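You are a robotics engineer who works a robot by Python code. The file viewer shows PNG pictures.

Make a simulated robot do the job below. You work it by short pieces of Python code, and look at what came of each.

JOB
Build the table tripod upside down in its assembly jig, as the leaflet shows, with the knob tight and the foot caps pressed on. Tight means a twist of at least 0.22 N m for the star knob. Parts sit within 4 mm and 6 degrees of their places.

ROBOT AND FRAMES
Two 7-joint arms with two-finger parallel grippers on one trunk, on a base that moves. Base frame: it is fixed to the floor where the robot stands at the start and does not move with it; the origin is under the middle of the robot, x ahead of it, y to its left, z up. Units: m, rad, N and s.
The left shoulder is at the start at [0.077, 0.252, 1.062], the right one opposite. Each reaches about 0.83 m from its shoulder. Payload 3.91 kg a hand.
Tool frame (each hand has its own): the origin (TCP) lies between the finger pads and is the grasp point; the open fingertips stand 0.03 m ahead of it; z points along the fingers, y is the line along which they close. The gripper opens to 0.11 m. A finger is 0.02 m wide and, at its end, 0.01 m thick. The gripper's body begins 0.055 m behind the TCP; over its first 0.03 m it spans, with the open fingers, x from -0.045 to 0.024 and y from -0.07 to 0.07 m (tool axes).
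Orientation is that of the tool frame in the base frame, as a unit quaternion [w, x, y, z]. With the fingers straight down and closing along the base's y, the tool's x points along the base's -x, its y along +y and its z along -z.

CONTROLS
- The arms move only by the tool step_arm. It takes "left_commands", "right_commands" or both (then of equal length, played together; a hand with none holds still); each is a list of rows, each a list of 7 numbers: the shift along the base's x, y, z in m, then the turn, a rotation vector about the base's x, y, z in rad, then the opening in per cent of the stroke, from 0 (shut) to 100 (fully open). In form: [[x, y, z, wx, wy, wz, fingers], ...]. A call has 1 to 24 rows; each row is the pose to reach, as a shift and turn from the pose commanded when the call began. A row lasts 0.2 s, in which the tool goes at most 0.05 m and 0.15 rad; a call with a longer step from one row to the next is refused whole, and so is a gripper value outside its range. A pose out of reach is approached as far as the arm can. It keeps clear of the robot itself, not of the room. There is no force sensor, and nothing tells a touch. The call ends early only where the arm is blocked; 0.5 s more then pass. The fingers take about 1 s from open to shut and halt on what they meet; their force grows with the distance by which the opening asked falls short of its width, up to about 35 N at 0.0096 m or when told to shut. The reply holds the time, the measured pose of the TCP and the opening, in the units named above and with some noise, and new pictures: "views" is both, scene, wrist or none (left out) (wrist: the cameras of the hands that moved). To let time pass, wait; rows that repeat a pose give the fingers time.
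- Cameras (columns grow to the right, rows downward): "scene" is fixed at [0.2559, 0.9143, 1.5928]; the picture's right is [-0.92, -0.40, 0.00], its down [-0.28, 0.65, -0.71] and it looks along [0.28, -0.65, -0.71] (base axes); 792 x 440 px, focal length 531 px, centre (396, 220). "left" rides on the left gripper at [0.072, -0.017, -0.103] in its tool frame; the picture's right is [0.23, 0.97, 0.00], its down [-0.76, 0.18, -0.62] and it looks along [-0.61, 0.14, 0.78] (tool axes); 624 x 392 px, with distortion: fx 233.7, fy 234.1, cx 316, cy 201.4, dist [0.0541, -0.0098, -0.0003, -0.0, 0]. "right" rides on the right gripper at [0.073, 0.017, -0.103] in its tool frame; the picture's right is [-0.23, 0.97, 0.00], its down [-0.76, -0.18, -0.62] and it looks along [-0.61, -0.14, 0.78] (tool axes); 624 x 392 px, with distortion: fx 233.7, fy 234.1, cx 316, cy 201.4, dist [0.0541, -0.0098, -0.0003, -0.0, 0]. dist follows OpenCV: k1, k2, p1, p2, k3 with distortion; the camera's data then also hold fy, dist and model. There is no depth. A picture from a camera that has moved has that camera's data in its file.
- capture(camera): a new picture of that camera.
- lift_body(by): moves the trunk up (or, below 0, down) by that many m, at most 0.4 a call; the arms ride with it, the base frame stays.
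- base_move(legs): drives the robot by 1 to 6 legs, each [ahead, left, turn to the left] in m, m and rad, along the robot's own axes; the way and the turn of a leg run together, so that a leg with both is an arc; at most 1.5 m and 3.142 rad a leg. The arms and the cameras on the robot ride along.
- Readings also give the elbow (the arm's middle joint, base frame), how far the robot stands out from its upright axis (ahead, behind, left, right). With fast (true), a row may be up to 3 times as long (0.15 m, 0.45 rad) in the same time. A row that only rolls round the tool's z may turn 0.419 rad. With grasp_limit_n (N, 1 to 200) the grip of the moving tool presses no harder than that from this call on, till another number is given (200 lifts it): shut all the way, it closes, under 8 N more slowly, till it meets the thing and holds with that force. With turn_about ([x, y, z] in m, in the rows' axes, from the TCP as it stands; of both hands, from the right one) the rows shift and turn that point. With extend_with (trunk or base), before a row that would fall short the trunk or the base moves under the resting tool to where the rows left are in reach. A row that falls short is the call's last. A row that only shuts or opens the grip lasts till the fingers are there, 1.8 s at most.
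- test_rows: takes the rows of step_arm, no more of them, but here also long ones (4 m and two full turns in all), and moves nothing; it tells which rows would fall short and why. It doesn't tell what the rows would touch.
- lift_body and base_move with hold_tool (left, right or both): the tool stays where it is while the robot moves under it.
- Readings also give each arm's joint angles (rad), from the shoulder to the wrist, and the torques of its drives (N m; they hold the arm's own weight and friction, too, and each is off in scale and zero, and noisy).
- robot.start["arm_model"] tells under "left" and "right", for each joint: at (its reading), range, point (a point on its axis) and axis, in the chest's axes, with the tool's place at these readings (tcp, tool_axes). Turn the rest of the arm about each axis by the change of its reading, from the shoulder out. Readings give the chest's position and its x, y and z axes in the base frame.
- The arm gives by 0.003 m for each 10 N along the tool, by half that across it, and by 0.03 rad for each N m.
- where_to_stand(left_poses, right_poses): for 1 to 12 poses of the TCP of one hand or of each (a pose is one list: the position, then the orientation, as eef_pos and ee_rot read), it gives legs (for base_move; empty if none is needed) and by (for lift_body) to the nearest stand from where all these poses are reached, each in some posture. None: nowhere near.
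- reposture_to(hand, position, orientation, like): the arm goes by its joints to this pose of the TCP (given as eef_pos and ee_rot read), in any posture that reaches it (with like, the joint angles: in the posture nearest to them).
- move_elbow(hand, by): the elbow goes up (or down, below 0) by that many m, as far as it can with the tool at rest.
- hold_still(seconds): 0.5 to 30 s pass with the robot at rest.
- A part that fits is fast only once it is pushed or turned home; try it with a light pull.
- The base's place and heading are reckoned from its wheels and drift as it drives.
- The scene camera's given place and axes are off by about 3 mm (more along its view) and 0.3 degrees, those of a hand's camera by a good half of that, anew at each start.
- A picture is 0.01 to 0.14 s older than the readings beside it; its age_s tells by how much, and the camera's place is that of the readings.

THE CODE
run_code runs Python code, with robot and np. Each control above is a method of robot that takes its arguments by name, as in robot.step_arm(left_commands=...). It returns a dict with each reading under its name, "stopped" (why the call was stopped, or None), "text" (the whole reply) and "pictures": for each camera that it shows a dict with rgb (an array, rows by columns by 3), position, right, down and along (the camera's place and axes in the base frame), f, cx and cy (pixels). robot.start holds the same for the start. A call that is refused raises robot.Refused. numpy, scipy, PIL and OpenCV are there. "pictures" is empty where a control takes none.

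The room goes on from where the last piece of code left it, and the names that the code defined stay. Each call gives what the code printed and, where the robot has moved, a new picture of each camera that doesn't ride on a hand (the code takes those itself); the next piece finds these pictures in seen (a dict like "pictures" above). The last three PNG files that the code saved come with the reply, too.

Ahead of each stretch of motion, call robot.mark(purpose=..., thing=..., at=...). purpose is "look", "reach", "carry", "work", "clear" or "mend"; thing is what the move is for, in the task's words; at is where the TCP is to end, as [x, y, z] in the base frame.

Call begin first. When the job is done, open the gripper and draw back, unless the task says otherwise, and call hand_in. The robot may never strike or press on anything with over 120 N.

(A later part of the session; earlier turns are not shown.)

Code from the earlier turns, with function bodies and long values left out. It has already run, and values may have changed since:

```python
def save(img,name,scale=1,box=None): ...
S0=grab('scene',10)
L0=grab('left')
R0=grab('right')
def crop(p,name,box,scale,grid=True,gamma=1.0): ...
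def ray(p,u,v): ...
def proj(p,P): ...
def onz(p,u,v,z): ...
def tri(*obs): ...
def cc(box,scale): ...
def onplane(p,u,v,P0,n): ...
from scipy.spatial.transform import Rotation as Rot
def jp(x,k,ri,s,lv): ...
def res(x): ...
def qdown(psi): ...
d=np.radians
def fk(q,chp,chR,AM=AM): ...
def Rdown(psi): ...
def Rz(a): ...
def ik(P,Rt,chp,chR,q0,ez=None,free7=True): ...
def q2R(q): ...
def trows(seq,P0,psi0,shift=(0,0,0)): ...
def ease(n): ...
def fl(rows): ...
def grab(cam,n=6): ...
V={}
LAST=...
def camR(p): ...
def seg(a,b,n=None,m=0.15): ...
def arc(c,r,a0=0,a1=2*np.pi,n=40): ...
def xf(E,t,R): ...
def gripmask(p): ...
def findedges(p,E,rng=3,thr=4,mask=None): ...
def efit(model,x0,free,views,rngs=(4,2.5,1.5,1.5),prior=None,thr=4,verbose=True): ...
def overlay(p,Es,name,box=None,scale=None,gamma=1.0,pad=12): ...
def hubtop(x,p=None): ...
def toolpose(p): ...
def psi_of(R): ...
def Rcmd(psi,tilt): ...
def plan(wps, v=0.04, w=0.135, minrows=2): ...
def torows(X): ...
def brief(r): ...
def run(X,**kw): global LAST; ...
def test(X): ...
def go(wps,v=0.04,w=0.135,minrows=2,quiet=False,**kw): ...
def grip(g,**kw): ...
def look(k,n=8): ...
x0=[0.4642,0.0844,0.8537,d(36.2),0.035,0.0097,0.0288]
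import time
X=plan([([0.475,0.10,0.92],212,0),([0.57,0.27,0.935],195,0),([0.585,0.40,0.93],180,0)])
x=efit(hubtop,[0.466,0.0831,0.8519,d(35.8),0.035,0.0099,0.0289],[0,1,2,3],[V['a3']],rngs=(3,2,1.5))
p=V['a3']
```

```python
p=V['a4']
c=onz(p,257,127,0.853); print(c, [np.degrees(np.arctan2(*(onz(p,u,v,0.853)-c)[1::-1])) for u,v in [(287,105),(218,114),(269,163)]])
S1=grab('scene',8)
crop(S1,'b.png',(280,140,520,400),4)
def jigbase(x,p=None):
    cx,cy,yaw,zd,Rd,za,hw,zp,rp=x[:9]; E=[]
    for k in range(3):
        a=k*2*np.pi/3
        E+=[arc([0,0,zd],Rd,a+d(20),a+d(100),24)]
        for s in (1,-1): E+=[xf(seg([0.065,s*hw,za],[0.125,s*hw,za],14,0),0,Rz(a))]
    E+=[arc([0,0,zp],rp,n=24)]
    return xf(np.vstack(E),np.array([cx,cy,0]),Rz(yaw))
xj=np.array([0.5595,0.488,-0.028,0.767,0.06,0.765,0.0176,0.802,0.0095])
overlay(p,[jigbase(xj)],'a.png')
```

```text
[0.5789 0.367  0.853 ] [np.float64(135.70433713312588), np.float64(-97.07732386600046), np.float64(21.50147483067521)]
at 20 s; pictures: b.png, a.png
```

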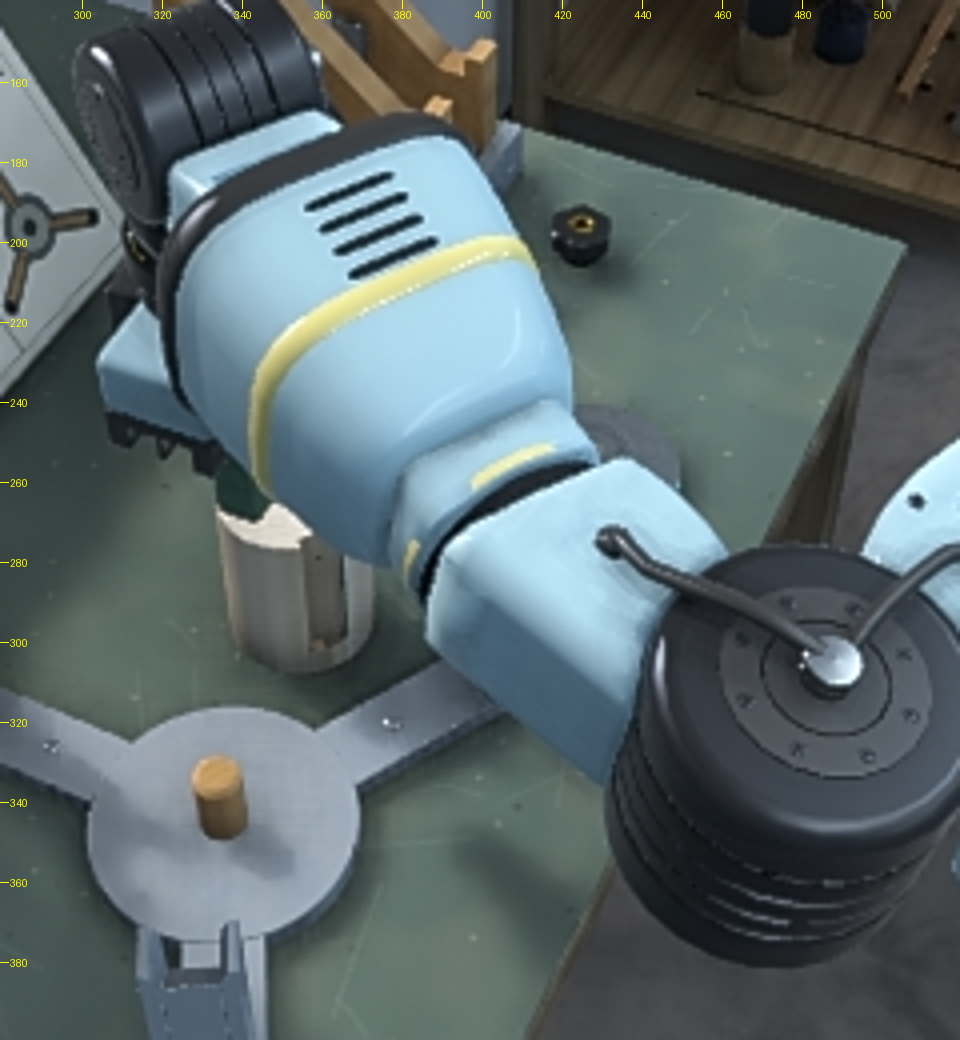

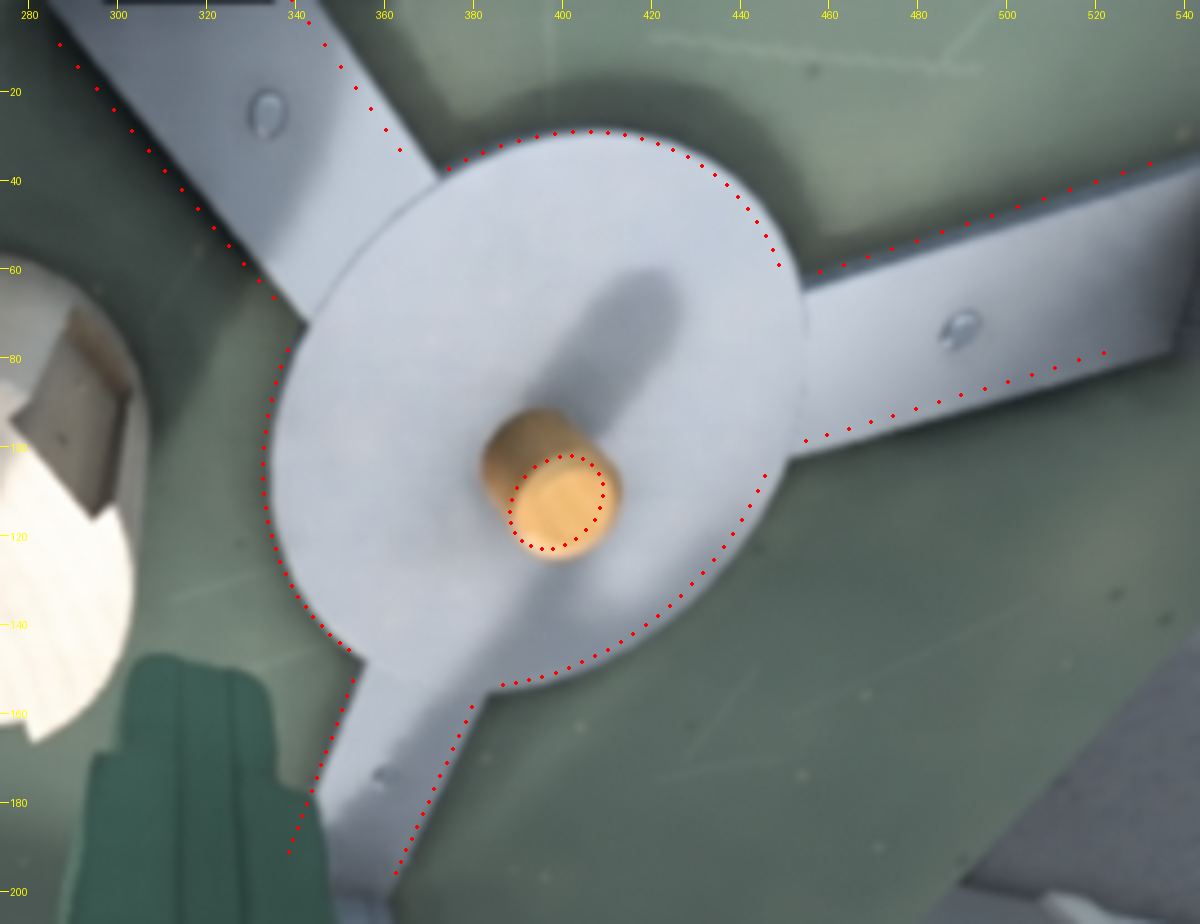

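```python
p=V['a4']
xj=efit(jigbase,[0.5605,0.4905,-0.025,0.767,0.06,0.7665,0.0176,0.803,0.0100],[0,1,2,4,6,7,8],[p],rngs=(3,2,1.5,1.2)); print('a4',xj,np.degrees(xj[2]))
overlay(p,[jigbase(xj)],'a.png')
for nm,q in [('S0',S0),('L0',L0),('a0',V['a0']),('R0',R0)]:
    x=efit(jigbase,xj,[0,1,2],[q],rngs=(2.5,2,1.5,1.2)); print(nm,x[:3],np.degrees(x[2]))
xh=efit(hubtop,[0.5789,0.367,0.853,d(20),0.035,0.0099,0.0289],[0,1,2,3],[p],rngs=(4,3,2,1.5)); print(xh,np.degrees(xh[3]))
def stud(x,p=None): return arc(x[:3],x[3],n=20)
xs=efit(stud,[xh[0],xh[1],0.897,0.004],[2,3],[p],rngs=(3,2,1.5)); print(xs)
overlay(p,[hubtop(xh),stud(xs)],'b.png')
P,R_,_=fk(p['q'],p['chp'],p['chR']); print('fk',P,'cam',p['tcp'],'read',p['tcp_read'],psi_of(R_),psi_of(p['R']))
```

```text
n 161 med res 0.084
a4 [ 0.5597  0.4908 -0.0431  0.767   0.0608  0.7665  0.0177  0.8015  0.011 ] -2.467749076630942
n 173 med res 0.174
S0 [ 0.559   0.4895 -0.0311] -1.7818294098919933
n 123 med res 0.102
L0 [ 0.5625  0.4863 -0.0478] -2.7371651003360835
n 118 med res 0.101
a0 [ 0.5626  0.4875 -0.0445] -2.548031242760726
n 123 med res 0.214
R0 [ 0.5606  0.4893 -0.0409] -2.346094612051979
n 82 med res 0.096
[0.5813 0.3674 0.8531 0.354  0.035  0.0099 0.0289] 20.283199033114535
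n 17 med res 0.115
[0.5813 0.3674 0.8974 0.0038]
fk [0.5768 0.4109 0.9246] cam [0.5756 0.4125 0.9251] read [0.5774 0.41   0.9239] 178.9223234826616 178.97949228693759
at 20 s; pictures: a.png, b.png
```

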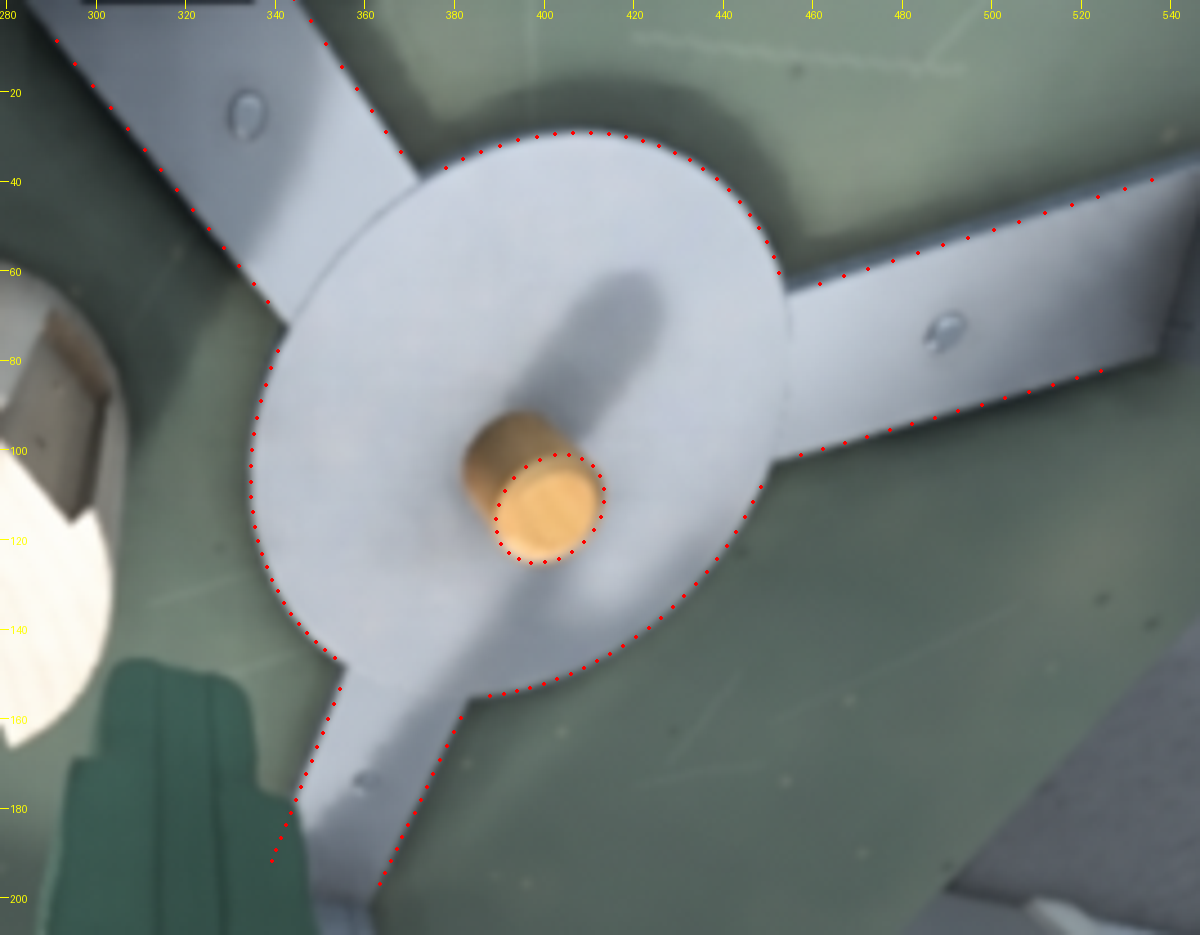

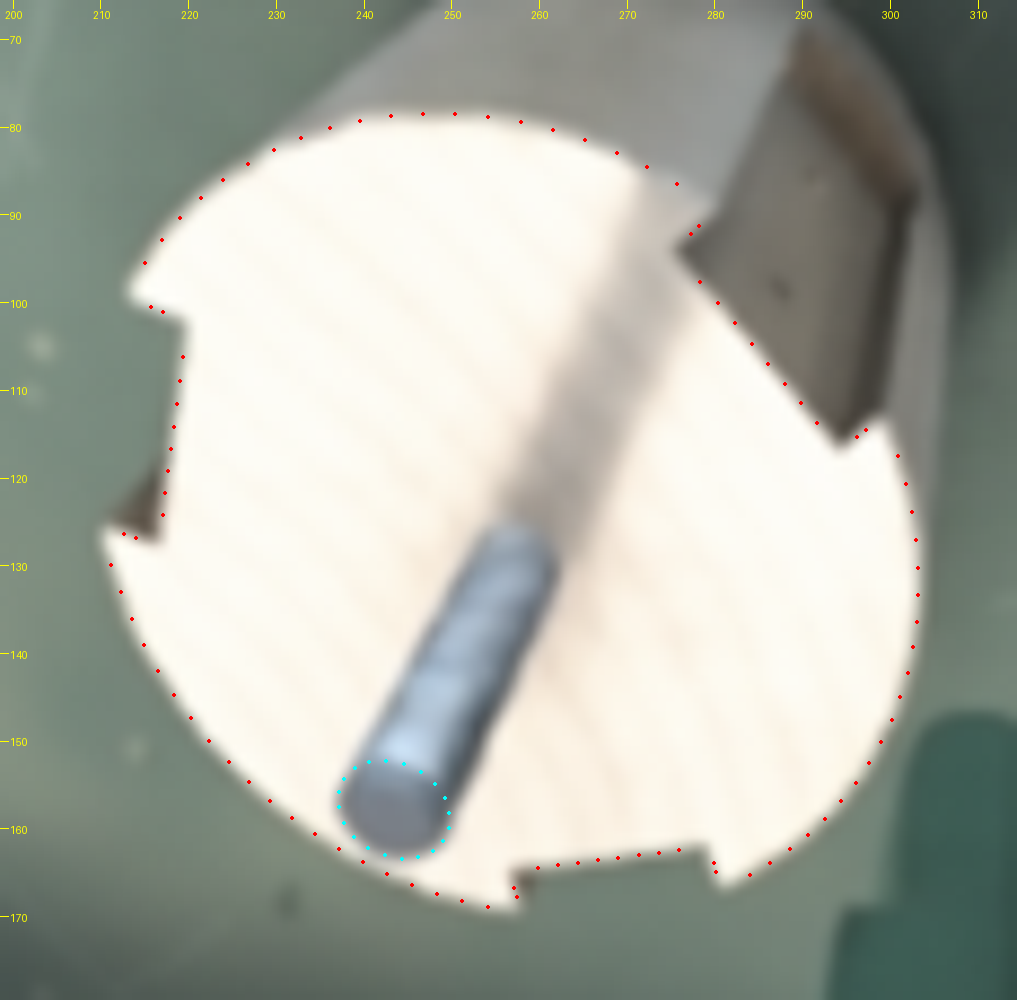

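```python
robot.mark(purpose='mend',thing='hub that fell from the fingers',at=[0.583,0.365,0.847])
go([([0.579,0.402,0.945],183,30),([0.5832,0.366,0.945],200.3,88)],v=0.012,w=0.09)
p=look('a5')
xh=efit(hubtop,xh,[0,1,2,3],[p],rngs=(5,3,2,1.5)); print(xh,np.degrees(xh[3]),'rel',xh[:3]-p['tcp'])
x=efit(jigbase,xj,[0,1,2],[p],rngs=(4,3,2,1.2)); print(x[:3],np.degrees(x[2]))
overlay(p,[hubtop(xh),jigbase(x)],'a.png',box=(0,0,624,280))
```

```text
time_s: 21.4
   left_eef_pos: [0.5835, 0.366, 0.9452]
   left_ee_rot: [-0.001, -0.177, 0.984, -0.001]
   left_gripper_width: 0.097
   left_joint angles: [2.187, 1.162, -1.422, 1.881, -1.489, 1.754, -2.054]
   left_joint torques: [13.14, -0.62, 8.2, 0.51, 0.0, 0.13, -0.12]
   left_elbow: [0.3362, 0.5456, 1.0766]
   left joints allow a turn about the tool's z of: [0.873, -5.061]
   chest position: [0.161, -0.0001, 1.0746]
a5 tcp [0.5829 0.3651 0.9455] -cmd [-0.2748 -0.9483  0.5333] rot err [0.     0.0011 0.0047] w 0.097
n 96 med res 0.112
[0.5828 0.3655 0.853  0.3536 0.035  0.0099 0.0289] 20.259389537077954 rel [-0.0001  0.0004 -0.0926]
n 160 med res 0.115
[ 0.561   0.489  -0.0415] -2.3792686568699684
at 21 s; pictures: scene, a.png
```

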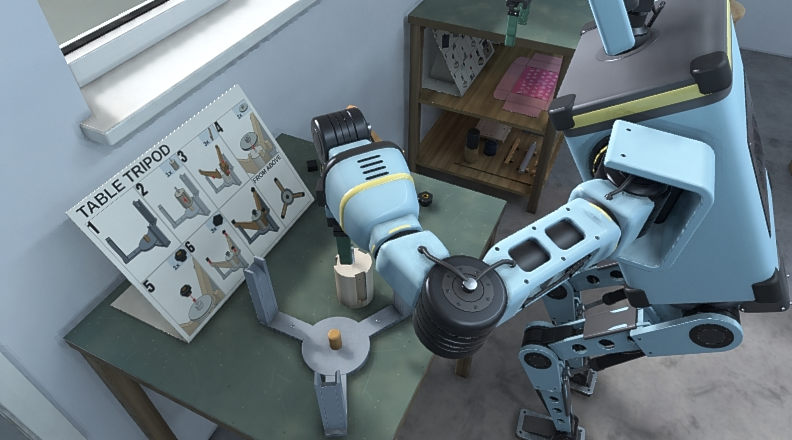

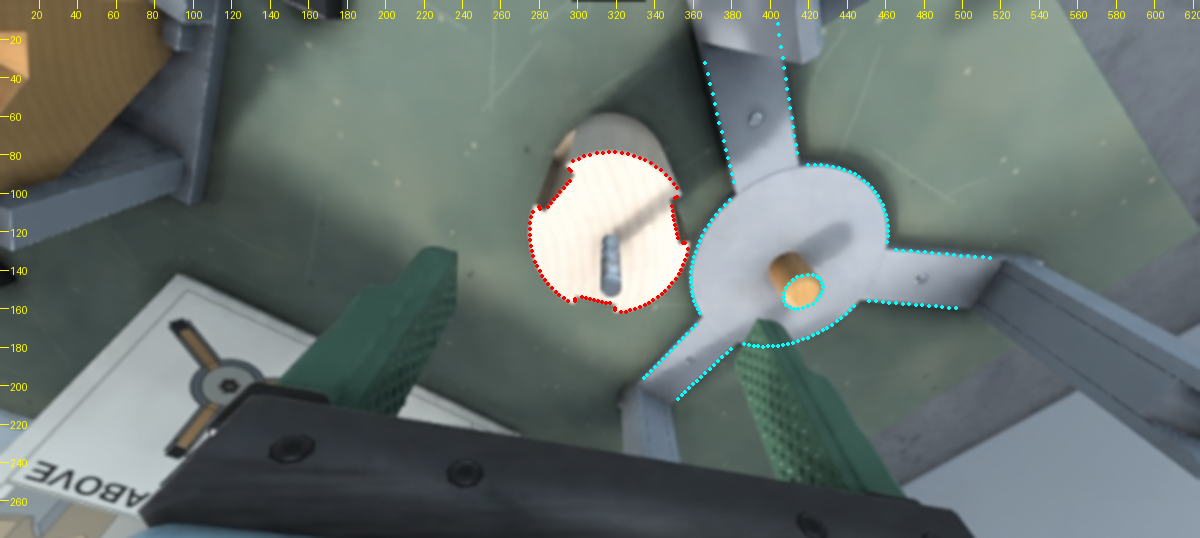

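```python
go([([0.5832,0.3662,0.847],200.3,82)],v=0.028,quiet=True)
p=look('a6')
x=efit(hubtop,xh,[0,1,2,3],[p],rngs=(6,4,2,1.5)); print(x,np.degrees(x[3]),'tool',p['R'].T@(x[:3]-p['tcp']))
grip(0); brief(LAST)
def hub_in_hand(p,xt):
    c=p['tcp']+p['R']@xt[:3]
    x=efit(hubtop,[*c,d(psi_of(p['R'])+xt[3]),0.035,0.0099,0.0289],[0,1,2,3],[p],rngs=(5,3,2,1.5))
    o=np.r_[p['R'].T@(x[:3]-p['tcp']),(np.degrees(x[3])-psi_of(p['R'])+180)%360-180]; print('hub in tool',o); return o,x
p=look('a7'); ht,x=hub_in_hand(p,np.array([0,0,-0.005,180.]))
robot.mark(purpose='carry',thing='hub onto the jig peg',at=[0.561,0.489,0.857])
go([([0.582,0.372,0.895],198,0),([0.574,0.42,0.912],188,0)],v=0.02,w=0.08)
p=look('a8'); ht,x=hub_in_hand(p,ht)
x2=efit(jigbase,xj,[0,1,2],[p],rngs=(4,3,2,1.2)); print(x2[:3],np.degrees(x2[2]))
overlay(p,[hubtop(x),jigbase(x2)],'a.png',box=(150,0,624,280))
```

```text
a6 tcp [0.583  0.365  0.8458] -cmd [-0.1768 -1.1721 -1.2364] rot err [-0.0006  0.0018  0.0054] w 0.0912
n 55 med res 0.165
[0.581  0.3656 0.8528 0.3597 0.035  0.0099 0.0289] 20.608655155064284 tool [ 0.0017  0.0012 -0.007 ]
width 0.0693
   time_s: 23.8
   left_eef_pos: [0.5845, 0.3666, 0.8474]
   left_ee_rot: [-0.001, -0.178, 0.984, 0.0]
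   left_gripper_width: 0.0693
   left_joint angles: [2.073, 1.178, -1.559, 1.899, -1.607, 1.534, -2.059]
   left_joint torques: [13.27, 0.67, 8.34, 1.14, 0.07, 0.14, -0.18]
   left_elbow: [0.3327, 0.5484, 1.0491]
   left joints allow a turn about the tool's z of: [0.873, -5.061]
   chest position: [0.1612, -0.0003, 1.0697]
a7 tcp [0.5845 0.3647 0.8482] -cmd [ 1.27   -1.4984  1.1824] rot err [-0.0019  0.0023  0.0055] w 0.0693
n 38 med res 0.435
hub in tool [  0.0013   0.0002  -0.0058 179.8416]
   time_s: 25.6
   left_eef_pos: [0.5754, 0.421, 0.913]
   left_ee_rot: [-0.002, -0.07, 0.998, -0.002]
   left_gripper_width: 0.0693
   left_joint angles: [2.155, 1.283, -1.461, 1.854, -1.525, 1.691, -2.424]
   left_joint torques: [13.49, -0.23, 8.9, 0.93, -0.03, 0.2, -0.09]
   left_elbow: [0.3034, 0.565, 1.0657]
   left joints allow a turn about the tool's z of: [0.524, -5.411]
   chest position: [0.1614, -0.0002, 1.0696]
a8 tcp [0.5749 0.421  0.9132] -cmd [0.8595 1.0239 1.2467] rot err [-0.003   0.0011  0.0036] w 0.0693
n 35 med res 0.195
hub in tool [   0.0015   -0.0001   -0.0056 -179.9326]
n 116 med res 0.11
[ 0.561   0.4894 -0.0431] -2.47176284601688
at 26 s; pictures: scene, a.png
```

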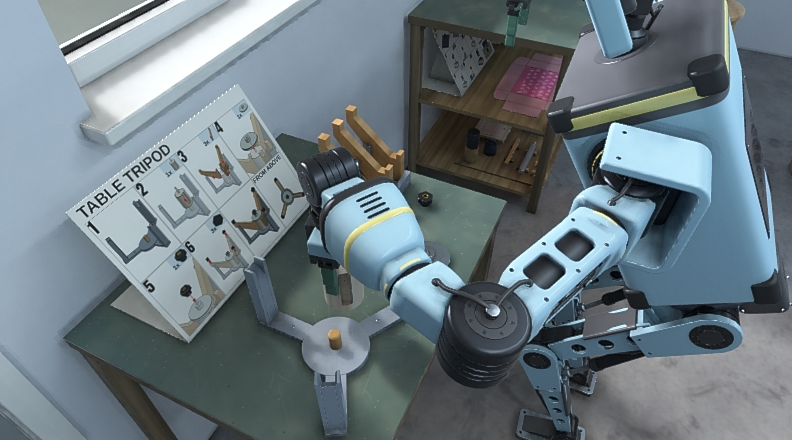

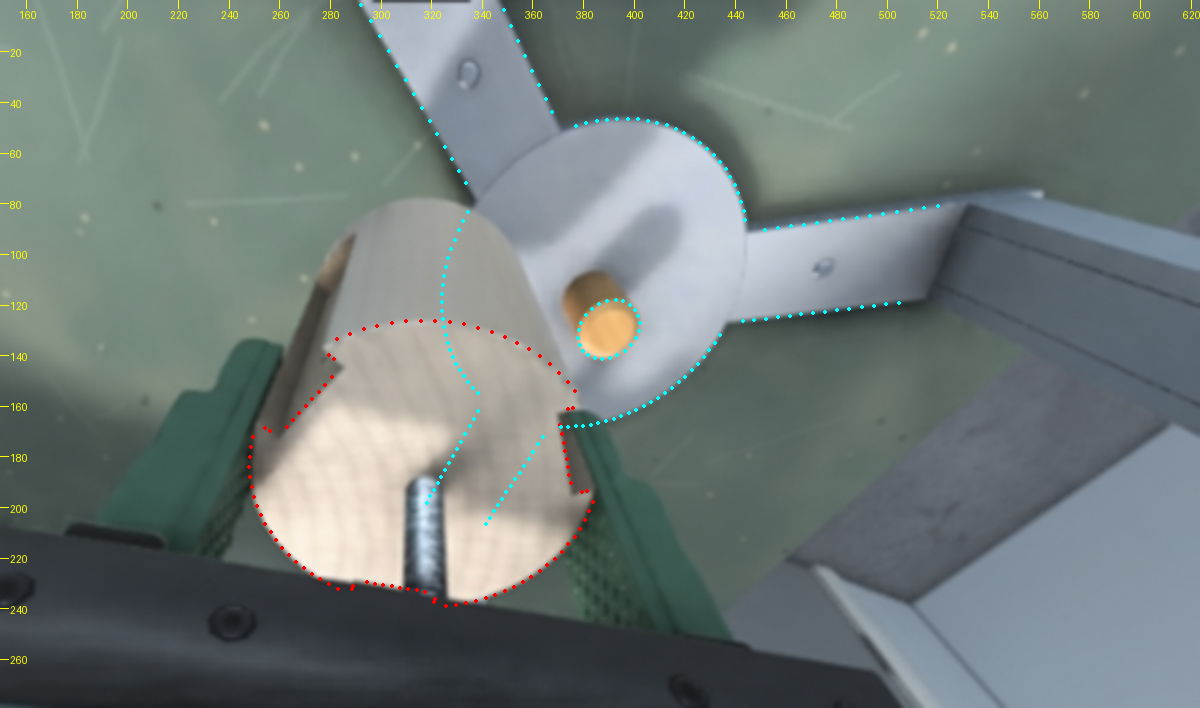

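```python
def sil(p,c,r,z0,z1,n=12):
    # the two silhouette lines of an upright cylinder
    v=p['position'][:2]-np.array(c[:2]); D=np.linalg.norm(v); a=np.arctan2(v[1],v[0]); b=np.arccos(r/D)
    return np.vstack([seg([c[0]+r*np.cos(a+s*b),c[1]+r*np.sin(a+s*b),z0],[c[0]+r*np.cos(a+s*b),c[1]+r*np.sin(a+s*b),z1],n,0.05) for s in (1,-1)])
def neararc(p,c,r,half=70,n=24):
    v=p['position'][:2]-np.array(c[:2]); a=np.arctan2(v[1],v[0]); return arc(c,r,a-d(half),a+d(half),n)
def hubbot(x,p): return np.vstack([neararc(p,x[:3],0.035,50),sil(p,x,0.035,x[2],x[2]+0.03,8)[:8]])
def hub_bottom(p):
    c=p['tcp']+p['R']@np.array([0.0015,0,0.0904]); x=efit(hubbot,c,[0,1],[p],rngs=(3,2,1.5)); print('bottom in tool',p['R'].T@(x-p['tcp'])); return x
for k in ('a7','a8'): xb=hub_bottom(V[k])
off=V['a8']['R']@np.array([0.0015,0,0])
go([([0.5615,0.4880,0.902],177.5,0)],v=0.022,w=0.08)
p=look('a9'); ht,x=hub_in_hand(p,ht); xb=hub_bottom(p)
def jigvis(x,p):
    E=jigbase(x)[:-24]; a=np.degrees(np.arctan2(E[:,1]-x[1],E[:,0]-x[0]))%360 if 'sel' not in p else None
    if 'sel' not in p: p['sel']=abs((a-psi_of(p['R'])+180)%360-180)<p.get('half',80)
    return E[p['sel']]
x2=efit(jigvis,xj,[0,1,2],[p],rngs=(4,3,2,1.2)); print('jig',x2[:3],np.degrees(x2[2]),'hub-jig',(xb[:2]-x2[:2])*1000,'hub yaw',np.degrees(x[3]))
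overlay(p,[hubtop(x),jigvis(x2,p),hubbot(xb,p)],'a.png',box=(150,0,500,260))
```

```text
n 24 med res 0.112
bottom in tool [ 0.0008 -0.0002  0.0904]
n 29 med res 0.096
bottom in tool [ 0.0009 -0.0001  0.0904]
   time_s: 27.0
   left_eef_pos: [0.562, 0.4897, 0.9018]
   left_ee_rot: [0.0, 0.02, 1.0, -0.001]
   left_gripper_width: 0.0693
   left_joint angles: [2.098, 1.398, -1.45, 1.773, -1.555, 1.656, -2.806]
   left_joint torques: [11.27, 0.09, 9.01, 1.3, 0.0, 0.13, -0.09]
   left_elbow: [0.2657, 0.573, 1.0633]
   left joints allow a turn about the tool's z of: [0.175, -5.76]
   chest position: [0.1597, -0.0006, 1.0747]
a9 tcp [0.56   0.4901 0.9022] -cmd [-1.4818  2.053   0.2395] rot err [-0.0034  0.0002  0.0019] w 0.0693
n 34 med res 0.145
hub in tool [   0.0016   -0.0001   -0.0057 -179.9421]
n 32 med res 0.078
bottom in tool [ 0.0008 -0.0001  0.0904]
n 72 med res 0.161
jig [ 0.5592  0.4895 -0.0437] -2.502350107910831 hub-jig [-0.0074  0.2639] hub yaw -2.3315053594053143
at 27 s; pictures: scene, a.png
```

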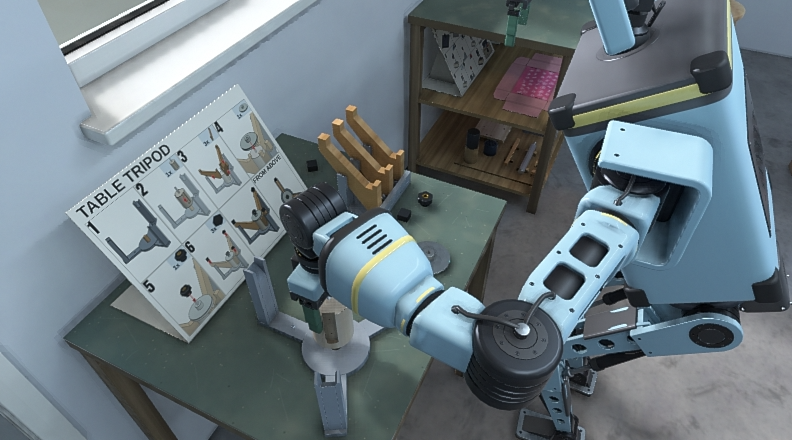

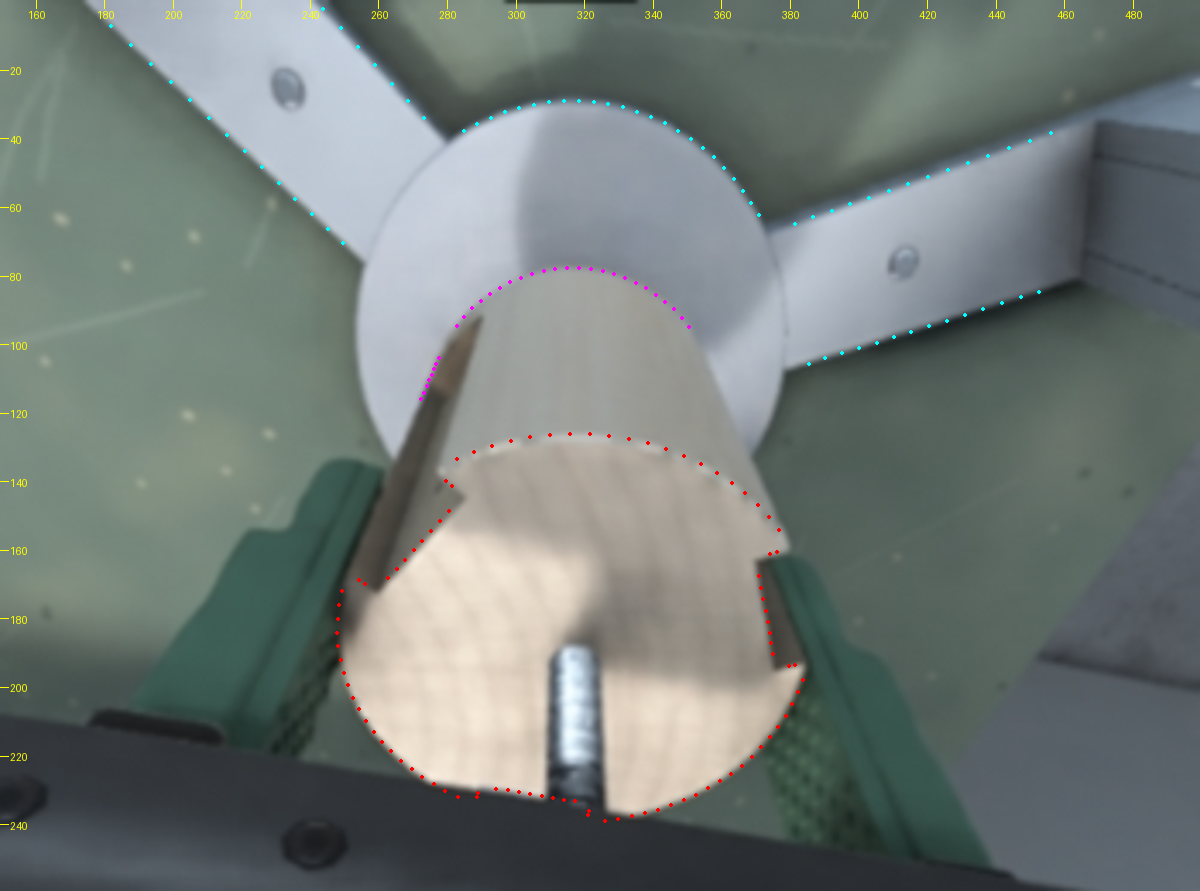

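```python
go([([0.5615,0.4878,0.885],177.4,0)],v=0.008,quiet=True); print(LAST['left_joint torques'])
p=look('a10'); ht,x=hub_in_hand(p,ht); xb=hub_bottom(p)
x2=efit(jigvis,xj,[0,1,2],[p],rngs=(4,3,2,1.2)); print('jig',x2[:3],np.degrees(x2[2]),'hub-jig',(xb[:2]-x2[:2])*1000,'hub yaw',np.degrees(x[3]),'bottom z',xb[2])
if p['tcp'][2]<0.887 and abs(ht[2]+0.0057)<0.001:
    go([([0.5615,0.4878,0.856],177.4,0)],v=0.01)
    p=look('a11'); ht,x=hub_in_hand(p,ht); xb=hub_bottom(p)
    x2=efit(jigvis,xj,[0,1,2],[p],rngs=(4,3,2,1.2)); print('jig',x2[:3],np.degrees(x2[2]),'hub-jig',(xb[:2]-x2[:2])*1000,'hub yaw',np.degrees(x[3]),'bottom z',xb[2])
overlay(p,[hubtop(x),jigvis(x2,p),hubbot(xb,p)],'a.png',box=(150,0,500,260))
```

```text
[11.44, 1.27, 9.1, 1.24, 0.02, 0.06, -0.14]
a10 tcp [0.5601 0.4896 0.8855] -cmd [-1.3876  1.7504  0.4747] rot err [-0.0012  0.0001  0.0046] w 0.0693
n 35 med res 0.146
hub in tool [   0.0015   -0.       -0.0057 -179.8615]
n 32 med res 0.056
bottom in tool [ 0.0008 -0.0001  0.0904]
n 72 med res 0.1
jig [ 0.5594  0.4898 -0.0438] -2.5104070252007302 hub-jig [-0.1225 -0.3801] hub yaw -2.1984648803704814 bottom z 0.7950748431590685
   time_s: 29.2
   left_eef_pos: [0.5622, 0.4872, 0.859]
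   left_ee_rot: [-0.002, 0.021, 1.0, 0.0]
   left_gripper_width: 0.0693
   left_joint angles: [2.012, 1.398, -1.482, 1.775, -1.595, 1.548, -2.805]
   left_joint torques: [9.69, 1.39, 7.75, 1.1, 0.2, -0.02, -0.19]
   left_elbow: [0.2654, 0.573, 1.0569]
   left joints allow a turn about the tool's z of: [0.175, -5.76]
   chest position: [0.1593, -0.0011, 1.0748]
a11 tcp [0.5598 0.4877 0.859 ] -cmd [-1.6655 -0.0979  2.9842] rot err [-0.0002  0.0016  0.0067] w 0.0693
n 36 med res 0.122
hub in tool [   0.0015    0.       -0.0056 -179.7724]
n 28 med res 0.113
bottom in tool [ 0.0007 -0.0002  0.0904]
n 72 med res 0.122
jig [ 0.5588  0.4877 -0.042 ] -2.408115406453083 hub-jig [ 0.1956 -0.2206] hub yaw -1.989910417568459 bottom z 0.7685866909758713
at 29 s; pictures: scene, a.png
```

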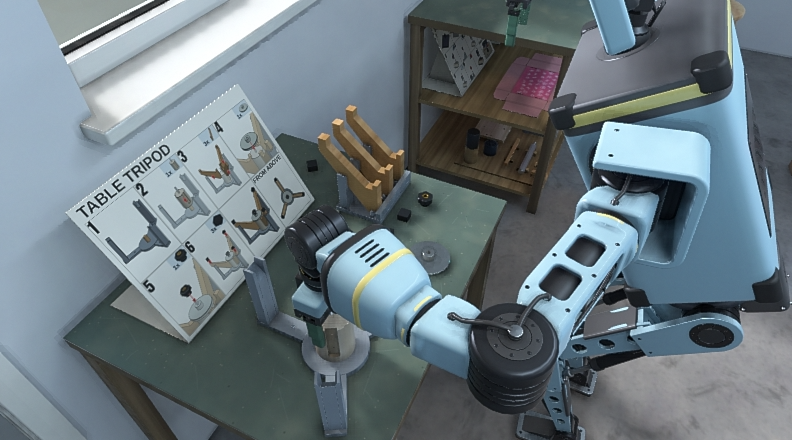

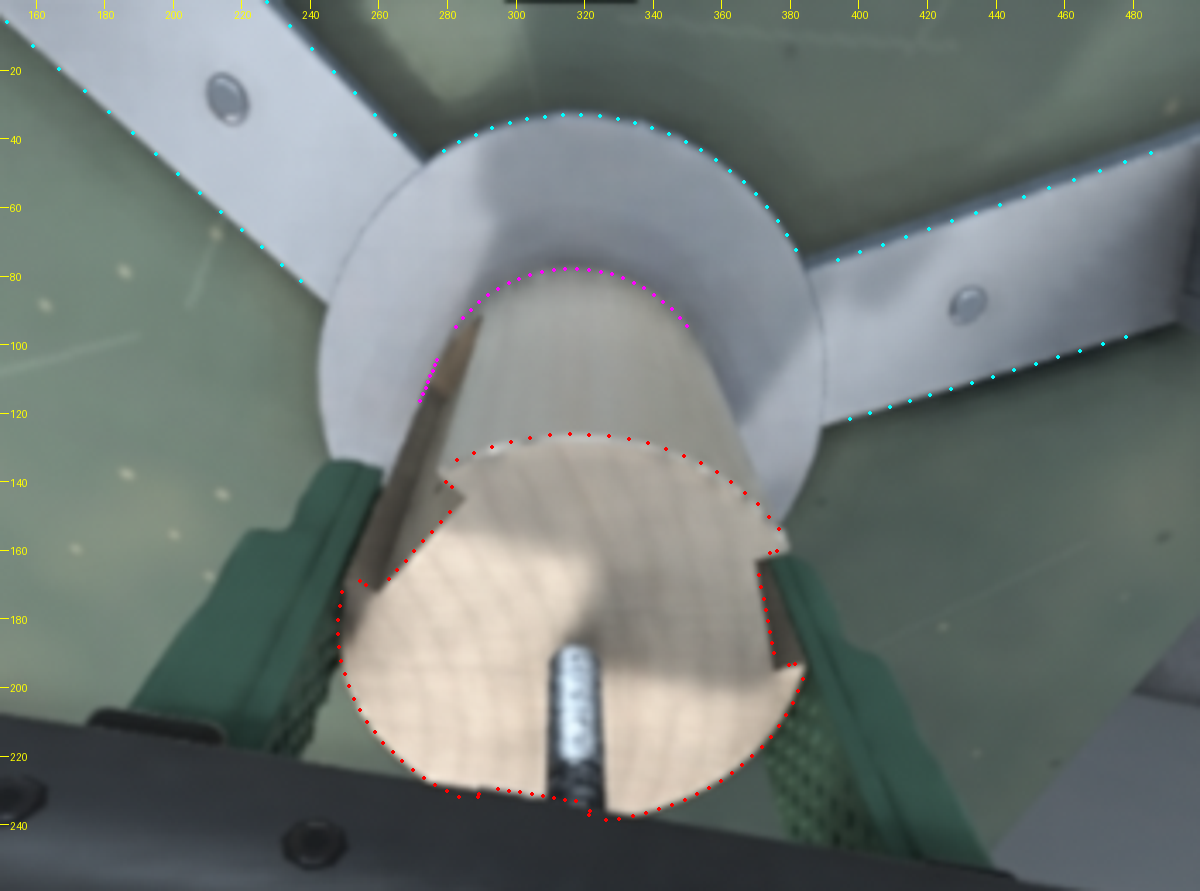

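```python
robot.mark(purpose='clear',thing='hub',at=[0.565,0.47,0.96])
grip(80)
go([([0.5615,0.4878,0.93],177.5,80),([0.575,0.465,0.965],177.6,70)],v=0.03,quiet=True)
p=look('b0')
xh=efit(hubtop,[0.560,0.489,0.865,d(-2),0.035,0.0099,0.0289],[0,1,2,3,5,6],[p],rngs=(5,3,2,1.5)); print(xh,np.degrees(xh[3]))
x2=efit(jigvis,xj,[0,1,2],[p],rngs=(4,3,2,1.2)); print('jig',x2[:3],np.degrees(x2[2]))
overlay(p,[hubtop(xh),jigvis(x2,p)],'a.png',box=(180,0,520,260))
robot.mark(purpose='reach',thing='first leg',at=[0.68,0.152,0.86])
go([([0.62,0.33,0.985],178,50),([0.675,0.165,0.975],178.5,40)])
p=look('b1'); crop(p,'b.png',(120,0,480,260),4)
```

```text
width 0.0886
b0 tcp [0.5737 0.4651 0.9663] -cmd [-1.298   0.0985  1.3008] rot err [-0.0011 -0.0002  0.0045] w 0.0768
n 96 med res 0.117
[ 0.559   0.4886  0.8638 -0.0452  0.035   0.0097  0.0289] -2.5916360447009477
n 68 med res 0.202
jig [ 0.5585  0.4888 -0.04  ] -2.28903435696594
   time_s: 33.6
   left_eef_pos: [0.6765, 0.1641, 0.9749]
   left_ee_rot: [-0.003, 0.013, 1.0, 0.001]
   left_gripper_width: 0.0447
   left_joint angles: [2.251, 0.525, -1.438, 1.464, -1.484, 1.777, -2.211]
   left_joint torques: [20.06, 0.0, 8.32, 1.06, 0.02, 0.08, -0.11]
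   left_elbow: [0.4799, 0.3918, 1.1043]
   left joints allow a turn about the tool's z of: [0.698, -5.236]
   chest position: [0.1618, 0.0004, 1.0729]
b1 tcp [0.676  0.1654 0.9754] -cmd [0.9694 0.4258 0.4422] rot err [0.0026 0.0069 0.0019] w 0.0447
at 34 s; pictures: scene, a.png, b.png
```

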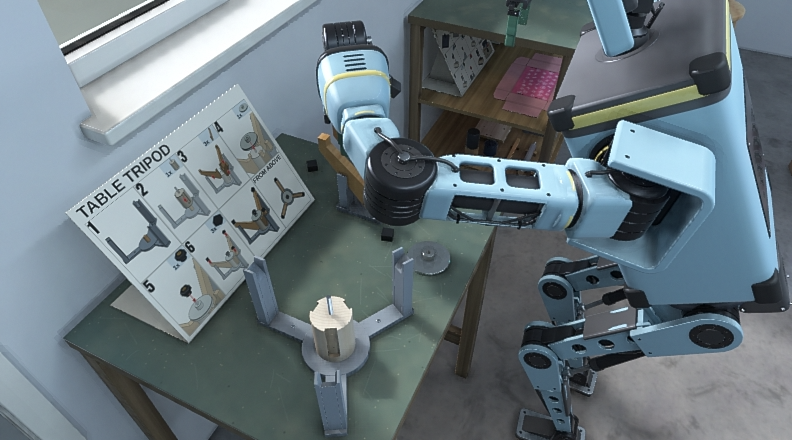

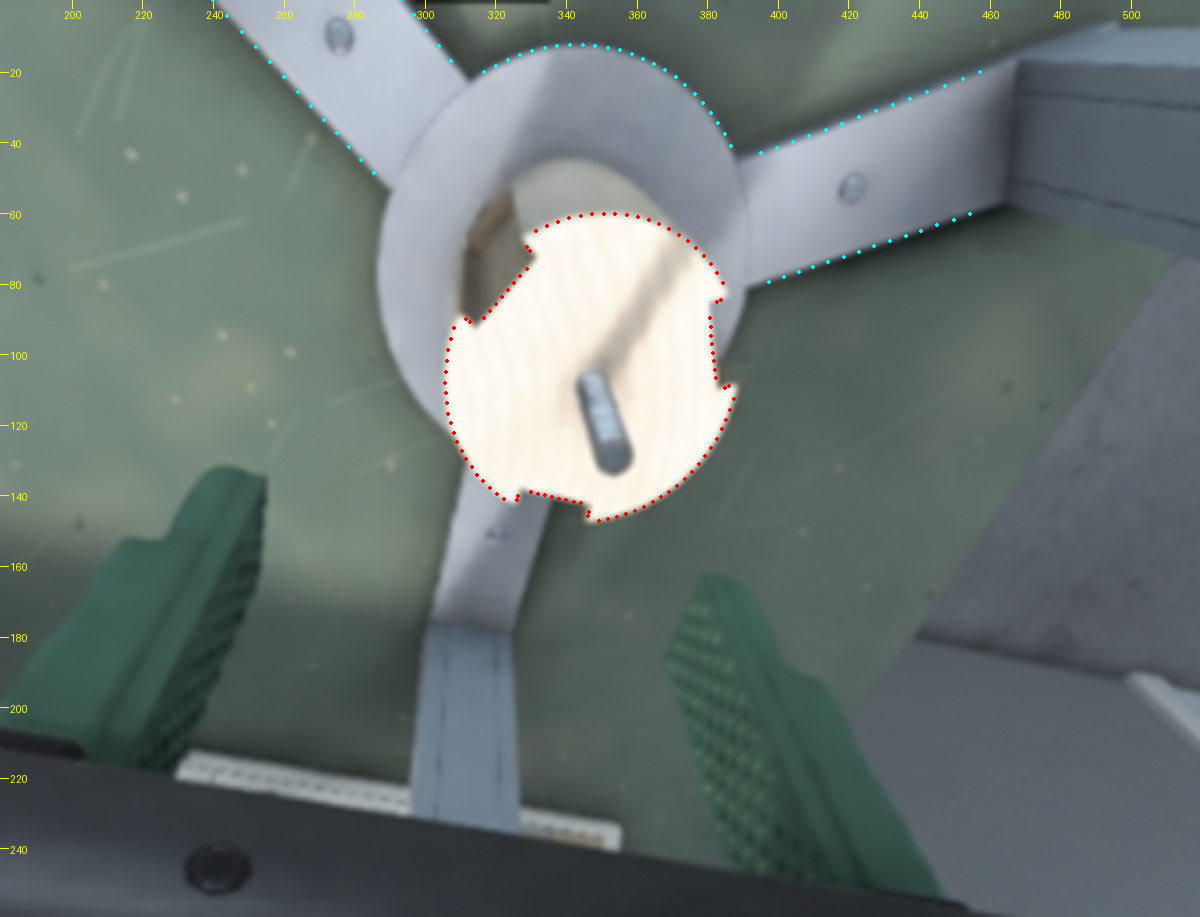

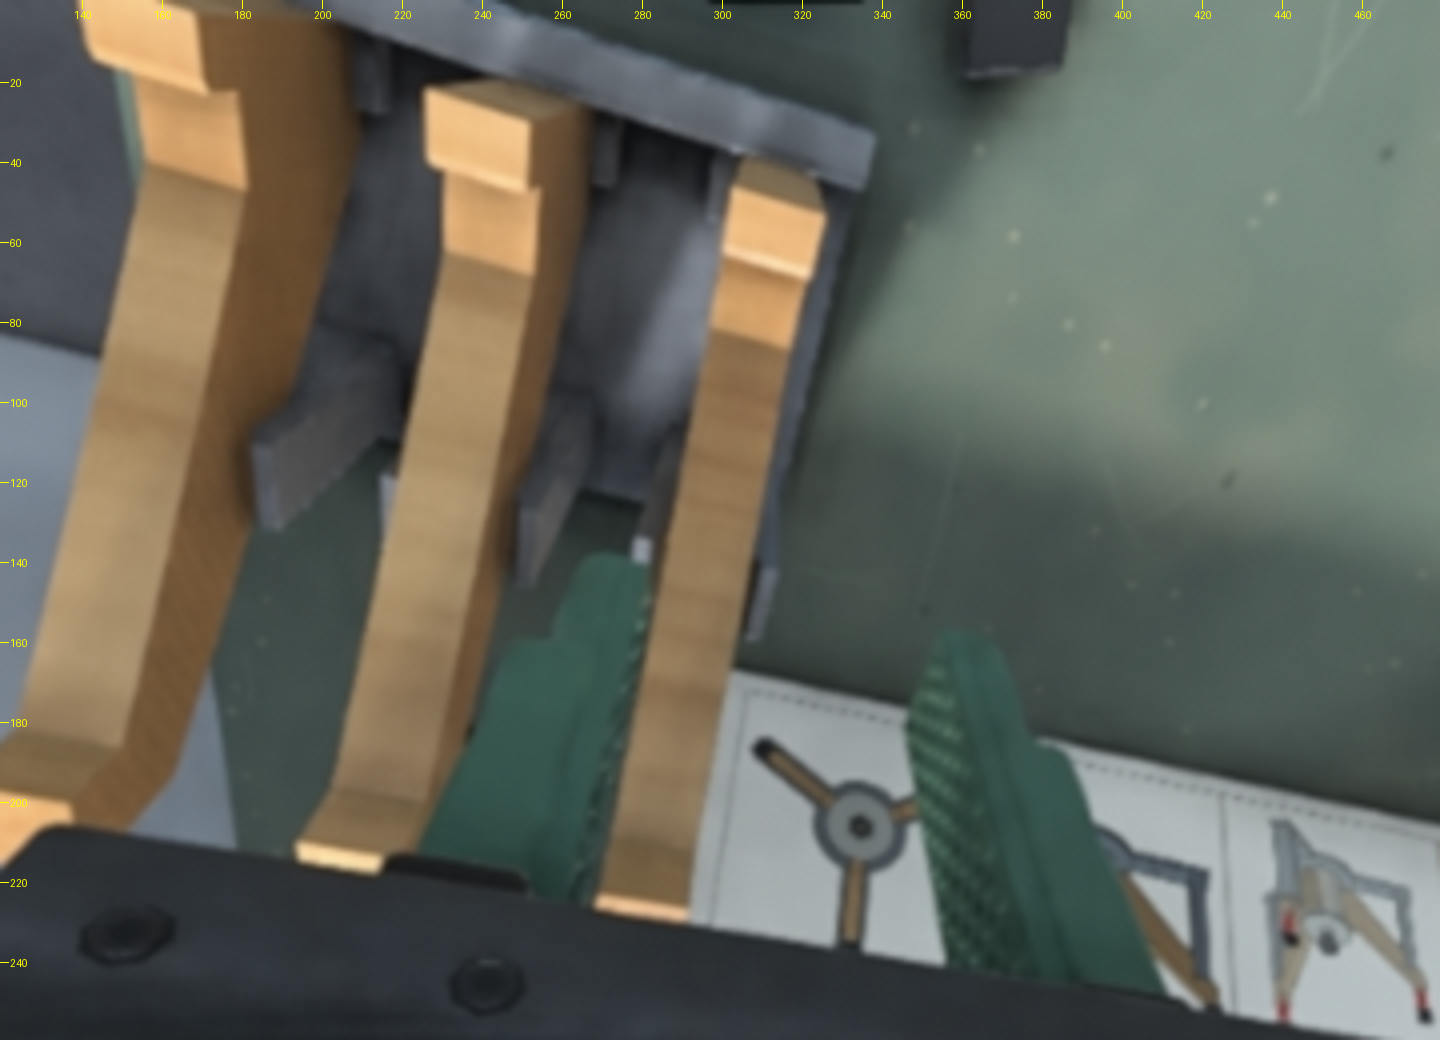

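```python
def legprof(s):
    lugw,nd,nx,fx,fz0,fz1,fw,fz2,hx,hz=s[:10]
    return np.array([[0,0],[lugw,0],[lugw,-nd],[nx,-nd],[fx,fz0],[fx,fz1],[fx+fw,fz1],[fx+fw,fz2],[hx,hz],[0,hz]])
SH=np.array([0.0105,0.0135,0.028,0.116,0.0652,0.083,0.0185,0.05,0.023,-0.082,0.009])
def poseR(y): return Rot.from_euler('ZYX',y[3:6]).as_matrix()
def legedges(s):
    pr=legprof(s); h=s[10]; E=[]; ns=[4,4,6,30,6,6,10,36,6,24]
    for i in range(10):
        a,b=pr[i],pr[(i+1)%10]
        for sg in (1,-1): E.append(seg([a[0],sg*h,a[1]],[b[0],sg*h,b[1]],ns[i],0.25 if ns[i]<10 else 0.06))
        E.append(seg([a[0],-h,a[1]],[a[0],h,a[1]],7,0.2))
    return np.vstack(E)
def legtris(s):
    pr=legprof(s); h=s[10]; T=[]
    P=lambda i,sg:[pr[i%10][0],sg*h,pr[i%10][1]]
    for i in range(10): T+=[[P(i,1),P(i+1,1),P(i+1,-1)],[P(i,1),P(i+1,-1),P(i,-1)]]
    for sg in (1,-1):
        for t in [(0,1,2),(0,2,9),(2,8,9),(2,3,8),(3,7,8),(3,4,7),(4,6,7),(4,5,6)]: T.append([P(i,sg) for i in t])
    return np.array(T)
def boxtris(lo_,hi_):
    c=np.array([[x,y,z] for x in (lo_[0],hi_[0]) for y in (lo_[1],hi_[1]) for z in (lo_[2],hi_[2])])
    return np.array([c[list(t)] for f in [(0,1,3,2),(4,5,7,6),(0,1,5,4),(2,3,7,6),(0,2,6,4),(1,3,7,5)] for t in [(f[0],f[1],f[2]),(f[0],f[2],f[3])]])
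def visible(p,P,T,eps=0.0007):
    o=np.array(p['position']); D=P-o; Ln=np.linalg.norm(D,axis=1); D=D/Ln[:,None]
    e1=T[:,1]-T[:,0];e2=T[:,2]-T[:,0]; h=np.cross(D[:,None],e2[None]); a=(h*e1[None]).sum(-1); a=np.where(abs(a)<1e-14,1e-14,a); s=o-T[:,0]
    u=(h*s[None]).sum(-1)/a; q=np.cross(s,e1); v=(D@q.T)/a; t=(e2*q).sum(-1)[None]/a
    return ~((u>=0)&(v>=0)&(u+v<=1)&(t>0)&(t<Ln[:,None]-eps)).any(1)
def legE(y,s=None): return xf(legedges(SH if s is None else s),y[:3],poseR(y))
def legT(y,s=None): return legtris(SH if s is None else s)@poseR(y).T+y[:3]
LG=np.array([[0.629,0.1528,0.853,d(-1.4),0,0],[0.6275,0.094,0.853,d(-1.4),0,0],[0.626,0.0355,0.853,d(-1.4),0,0]])
def rackT(y0):
    T=[boxtris([-0.012,-0.14,-0.096],[-0.001,0.022,-0.068])]
    for k in range(3):
        for sg in (1,-1): T.append(boxtris([0.072,-0.0587*k+sg*0.013-0.0025,-0.096],[0.095,-0.0587*k+sg*0.013+0.0025,0.003]))
    return np.vstack(T)@Rz(y0[3]).T+y0[:3]
def rackmodel(x,p):
    s=x[:11]; Y=x[11:29].reshape(3,6); E=np.vstack([legE(y,s) for y in Y])
    if p.get('cam')=='scene': E=E+np.r_[x[29:32],0,0,0]
    if 'rsel' not in p: p['rsel']=visible(p,E[:,:3],np.vstack([legT(y,s) for y in Y]+[rackT(Y[0])]))
    return E[p['rsel']]
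x=np.r_[SH,LG.ravel(),0,0,0]; p=V['b1']
x=efit(rackmodel,x,[11,12,17,18,23,24],[p],rngs=(4,3,2))
x[29:31]=LG[0,:2]-x[11:13]
pri=np.r_[[0.002]*11,[0.003,0.003,0.002,0.02,0.02,0.01]*3,0.003,0.003,0.002]
p.pop('rsel')
x=efit(rackmodel,x,range(32),[p,S0],rngs=(2,1.5,1.2,1.0),prior=pri)
print(x[:11]);print(x[11:29].reshape(3,6));print(x[29:]); XR=x
overlay(p,rackmodel(x,p),'a.png'); overlay(S0,rackmodel(x,S0),'b.png')
```

```text
n 439 med res 0.675
n 766 med res 0.119
[ 0.0115  0.0134  0.028   0.1176  0.0637  0.082   0.0191  0.0487  0.0263 -0.0793  0.0096]
[[ 0.6271  0.1543  0.8541 -0.044  -0.0032  0.0005]
 [ 0.6245  0.0961  0.8551 -0.048   0.0053  0.0001]
 [ 0.6221  0.038   0.8551 -0.0555  0.0138  0.006 ]]
[ 0.0024 -0.0015 -0.002 ]
at 34 s; pictures: a.png, b.png
```

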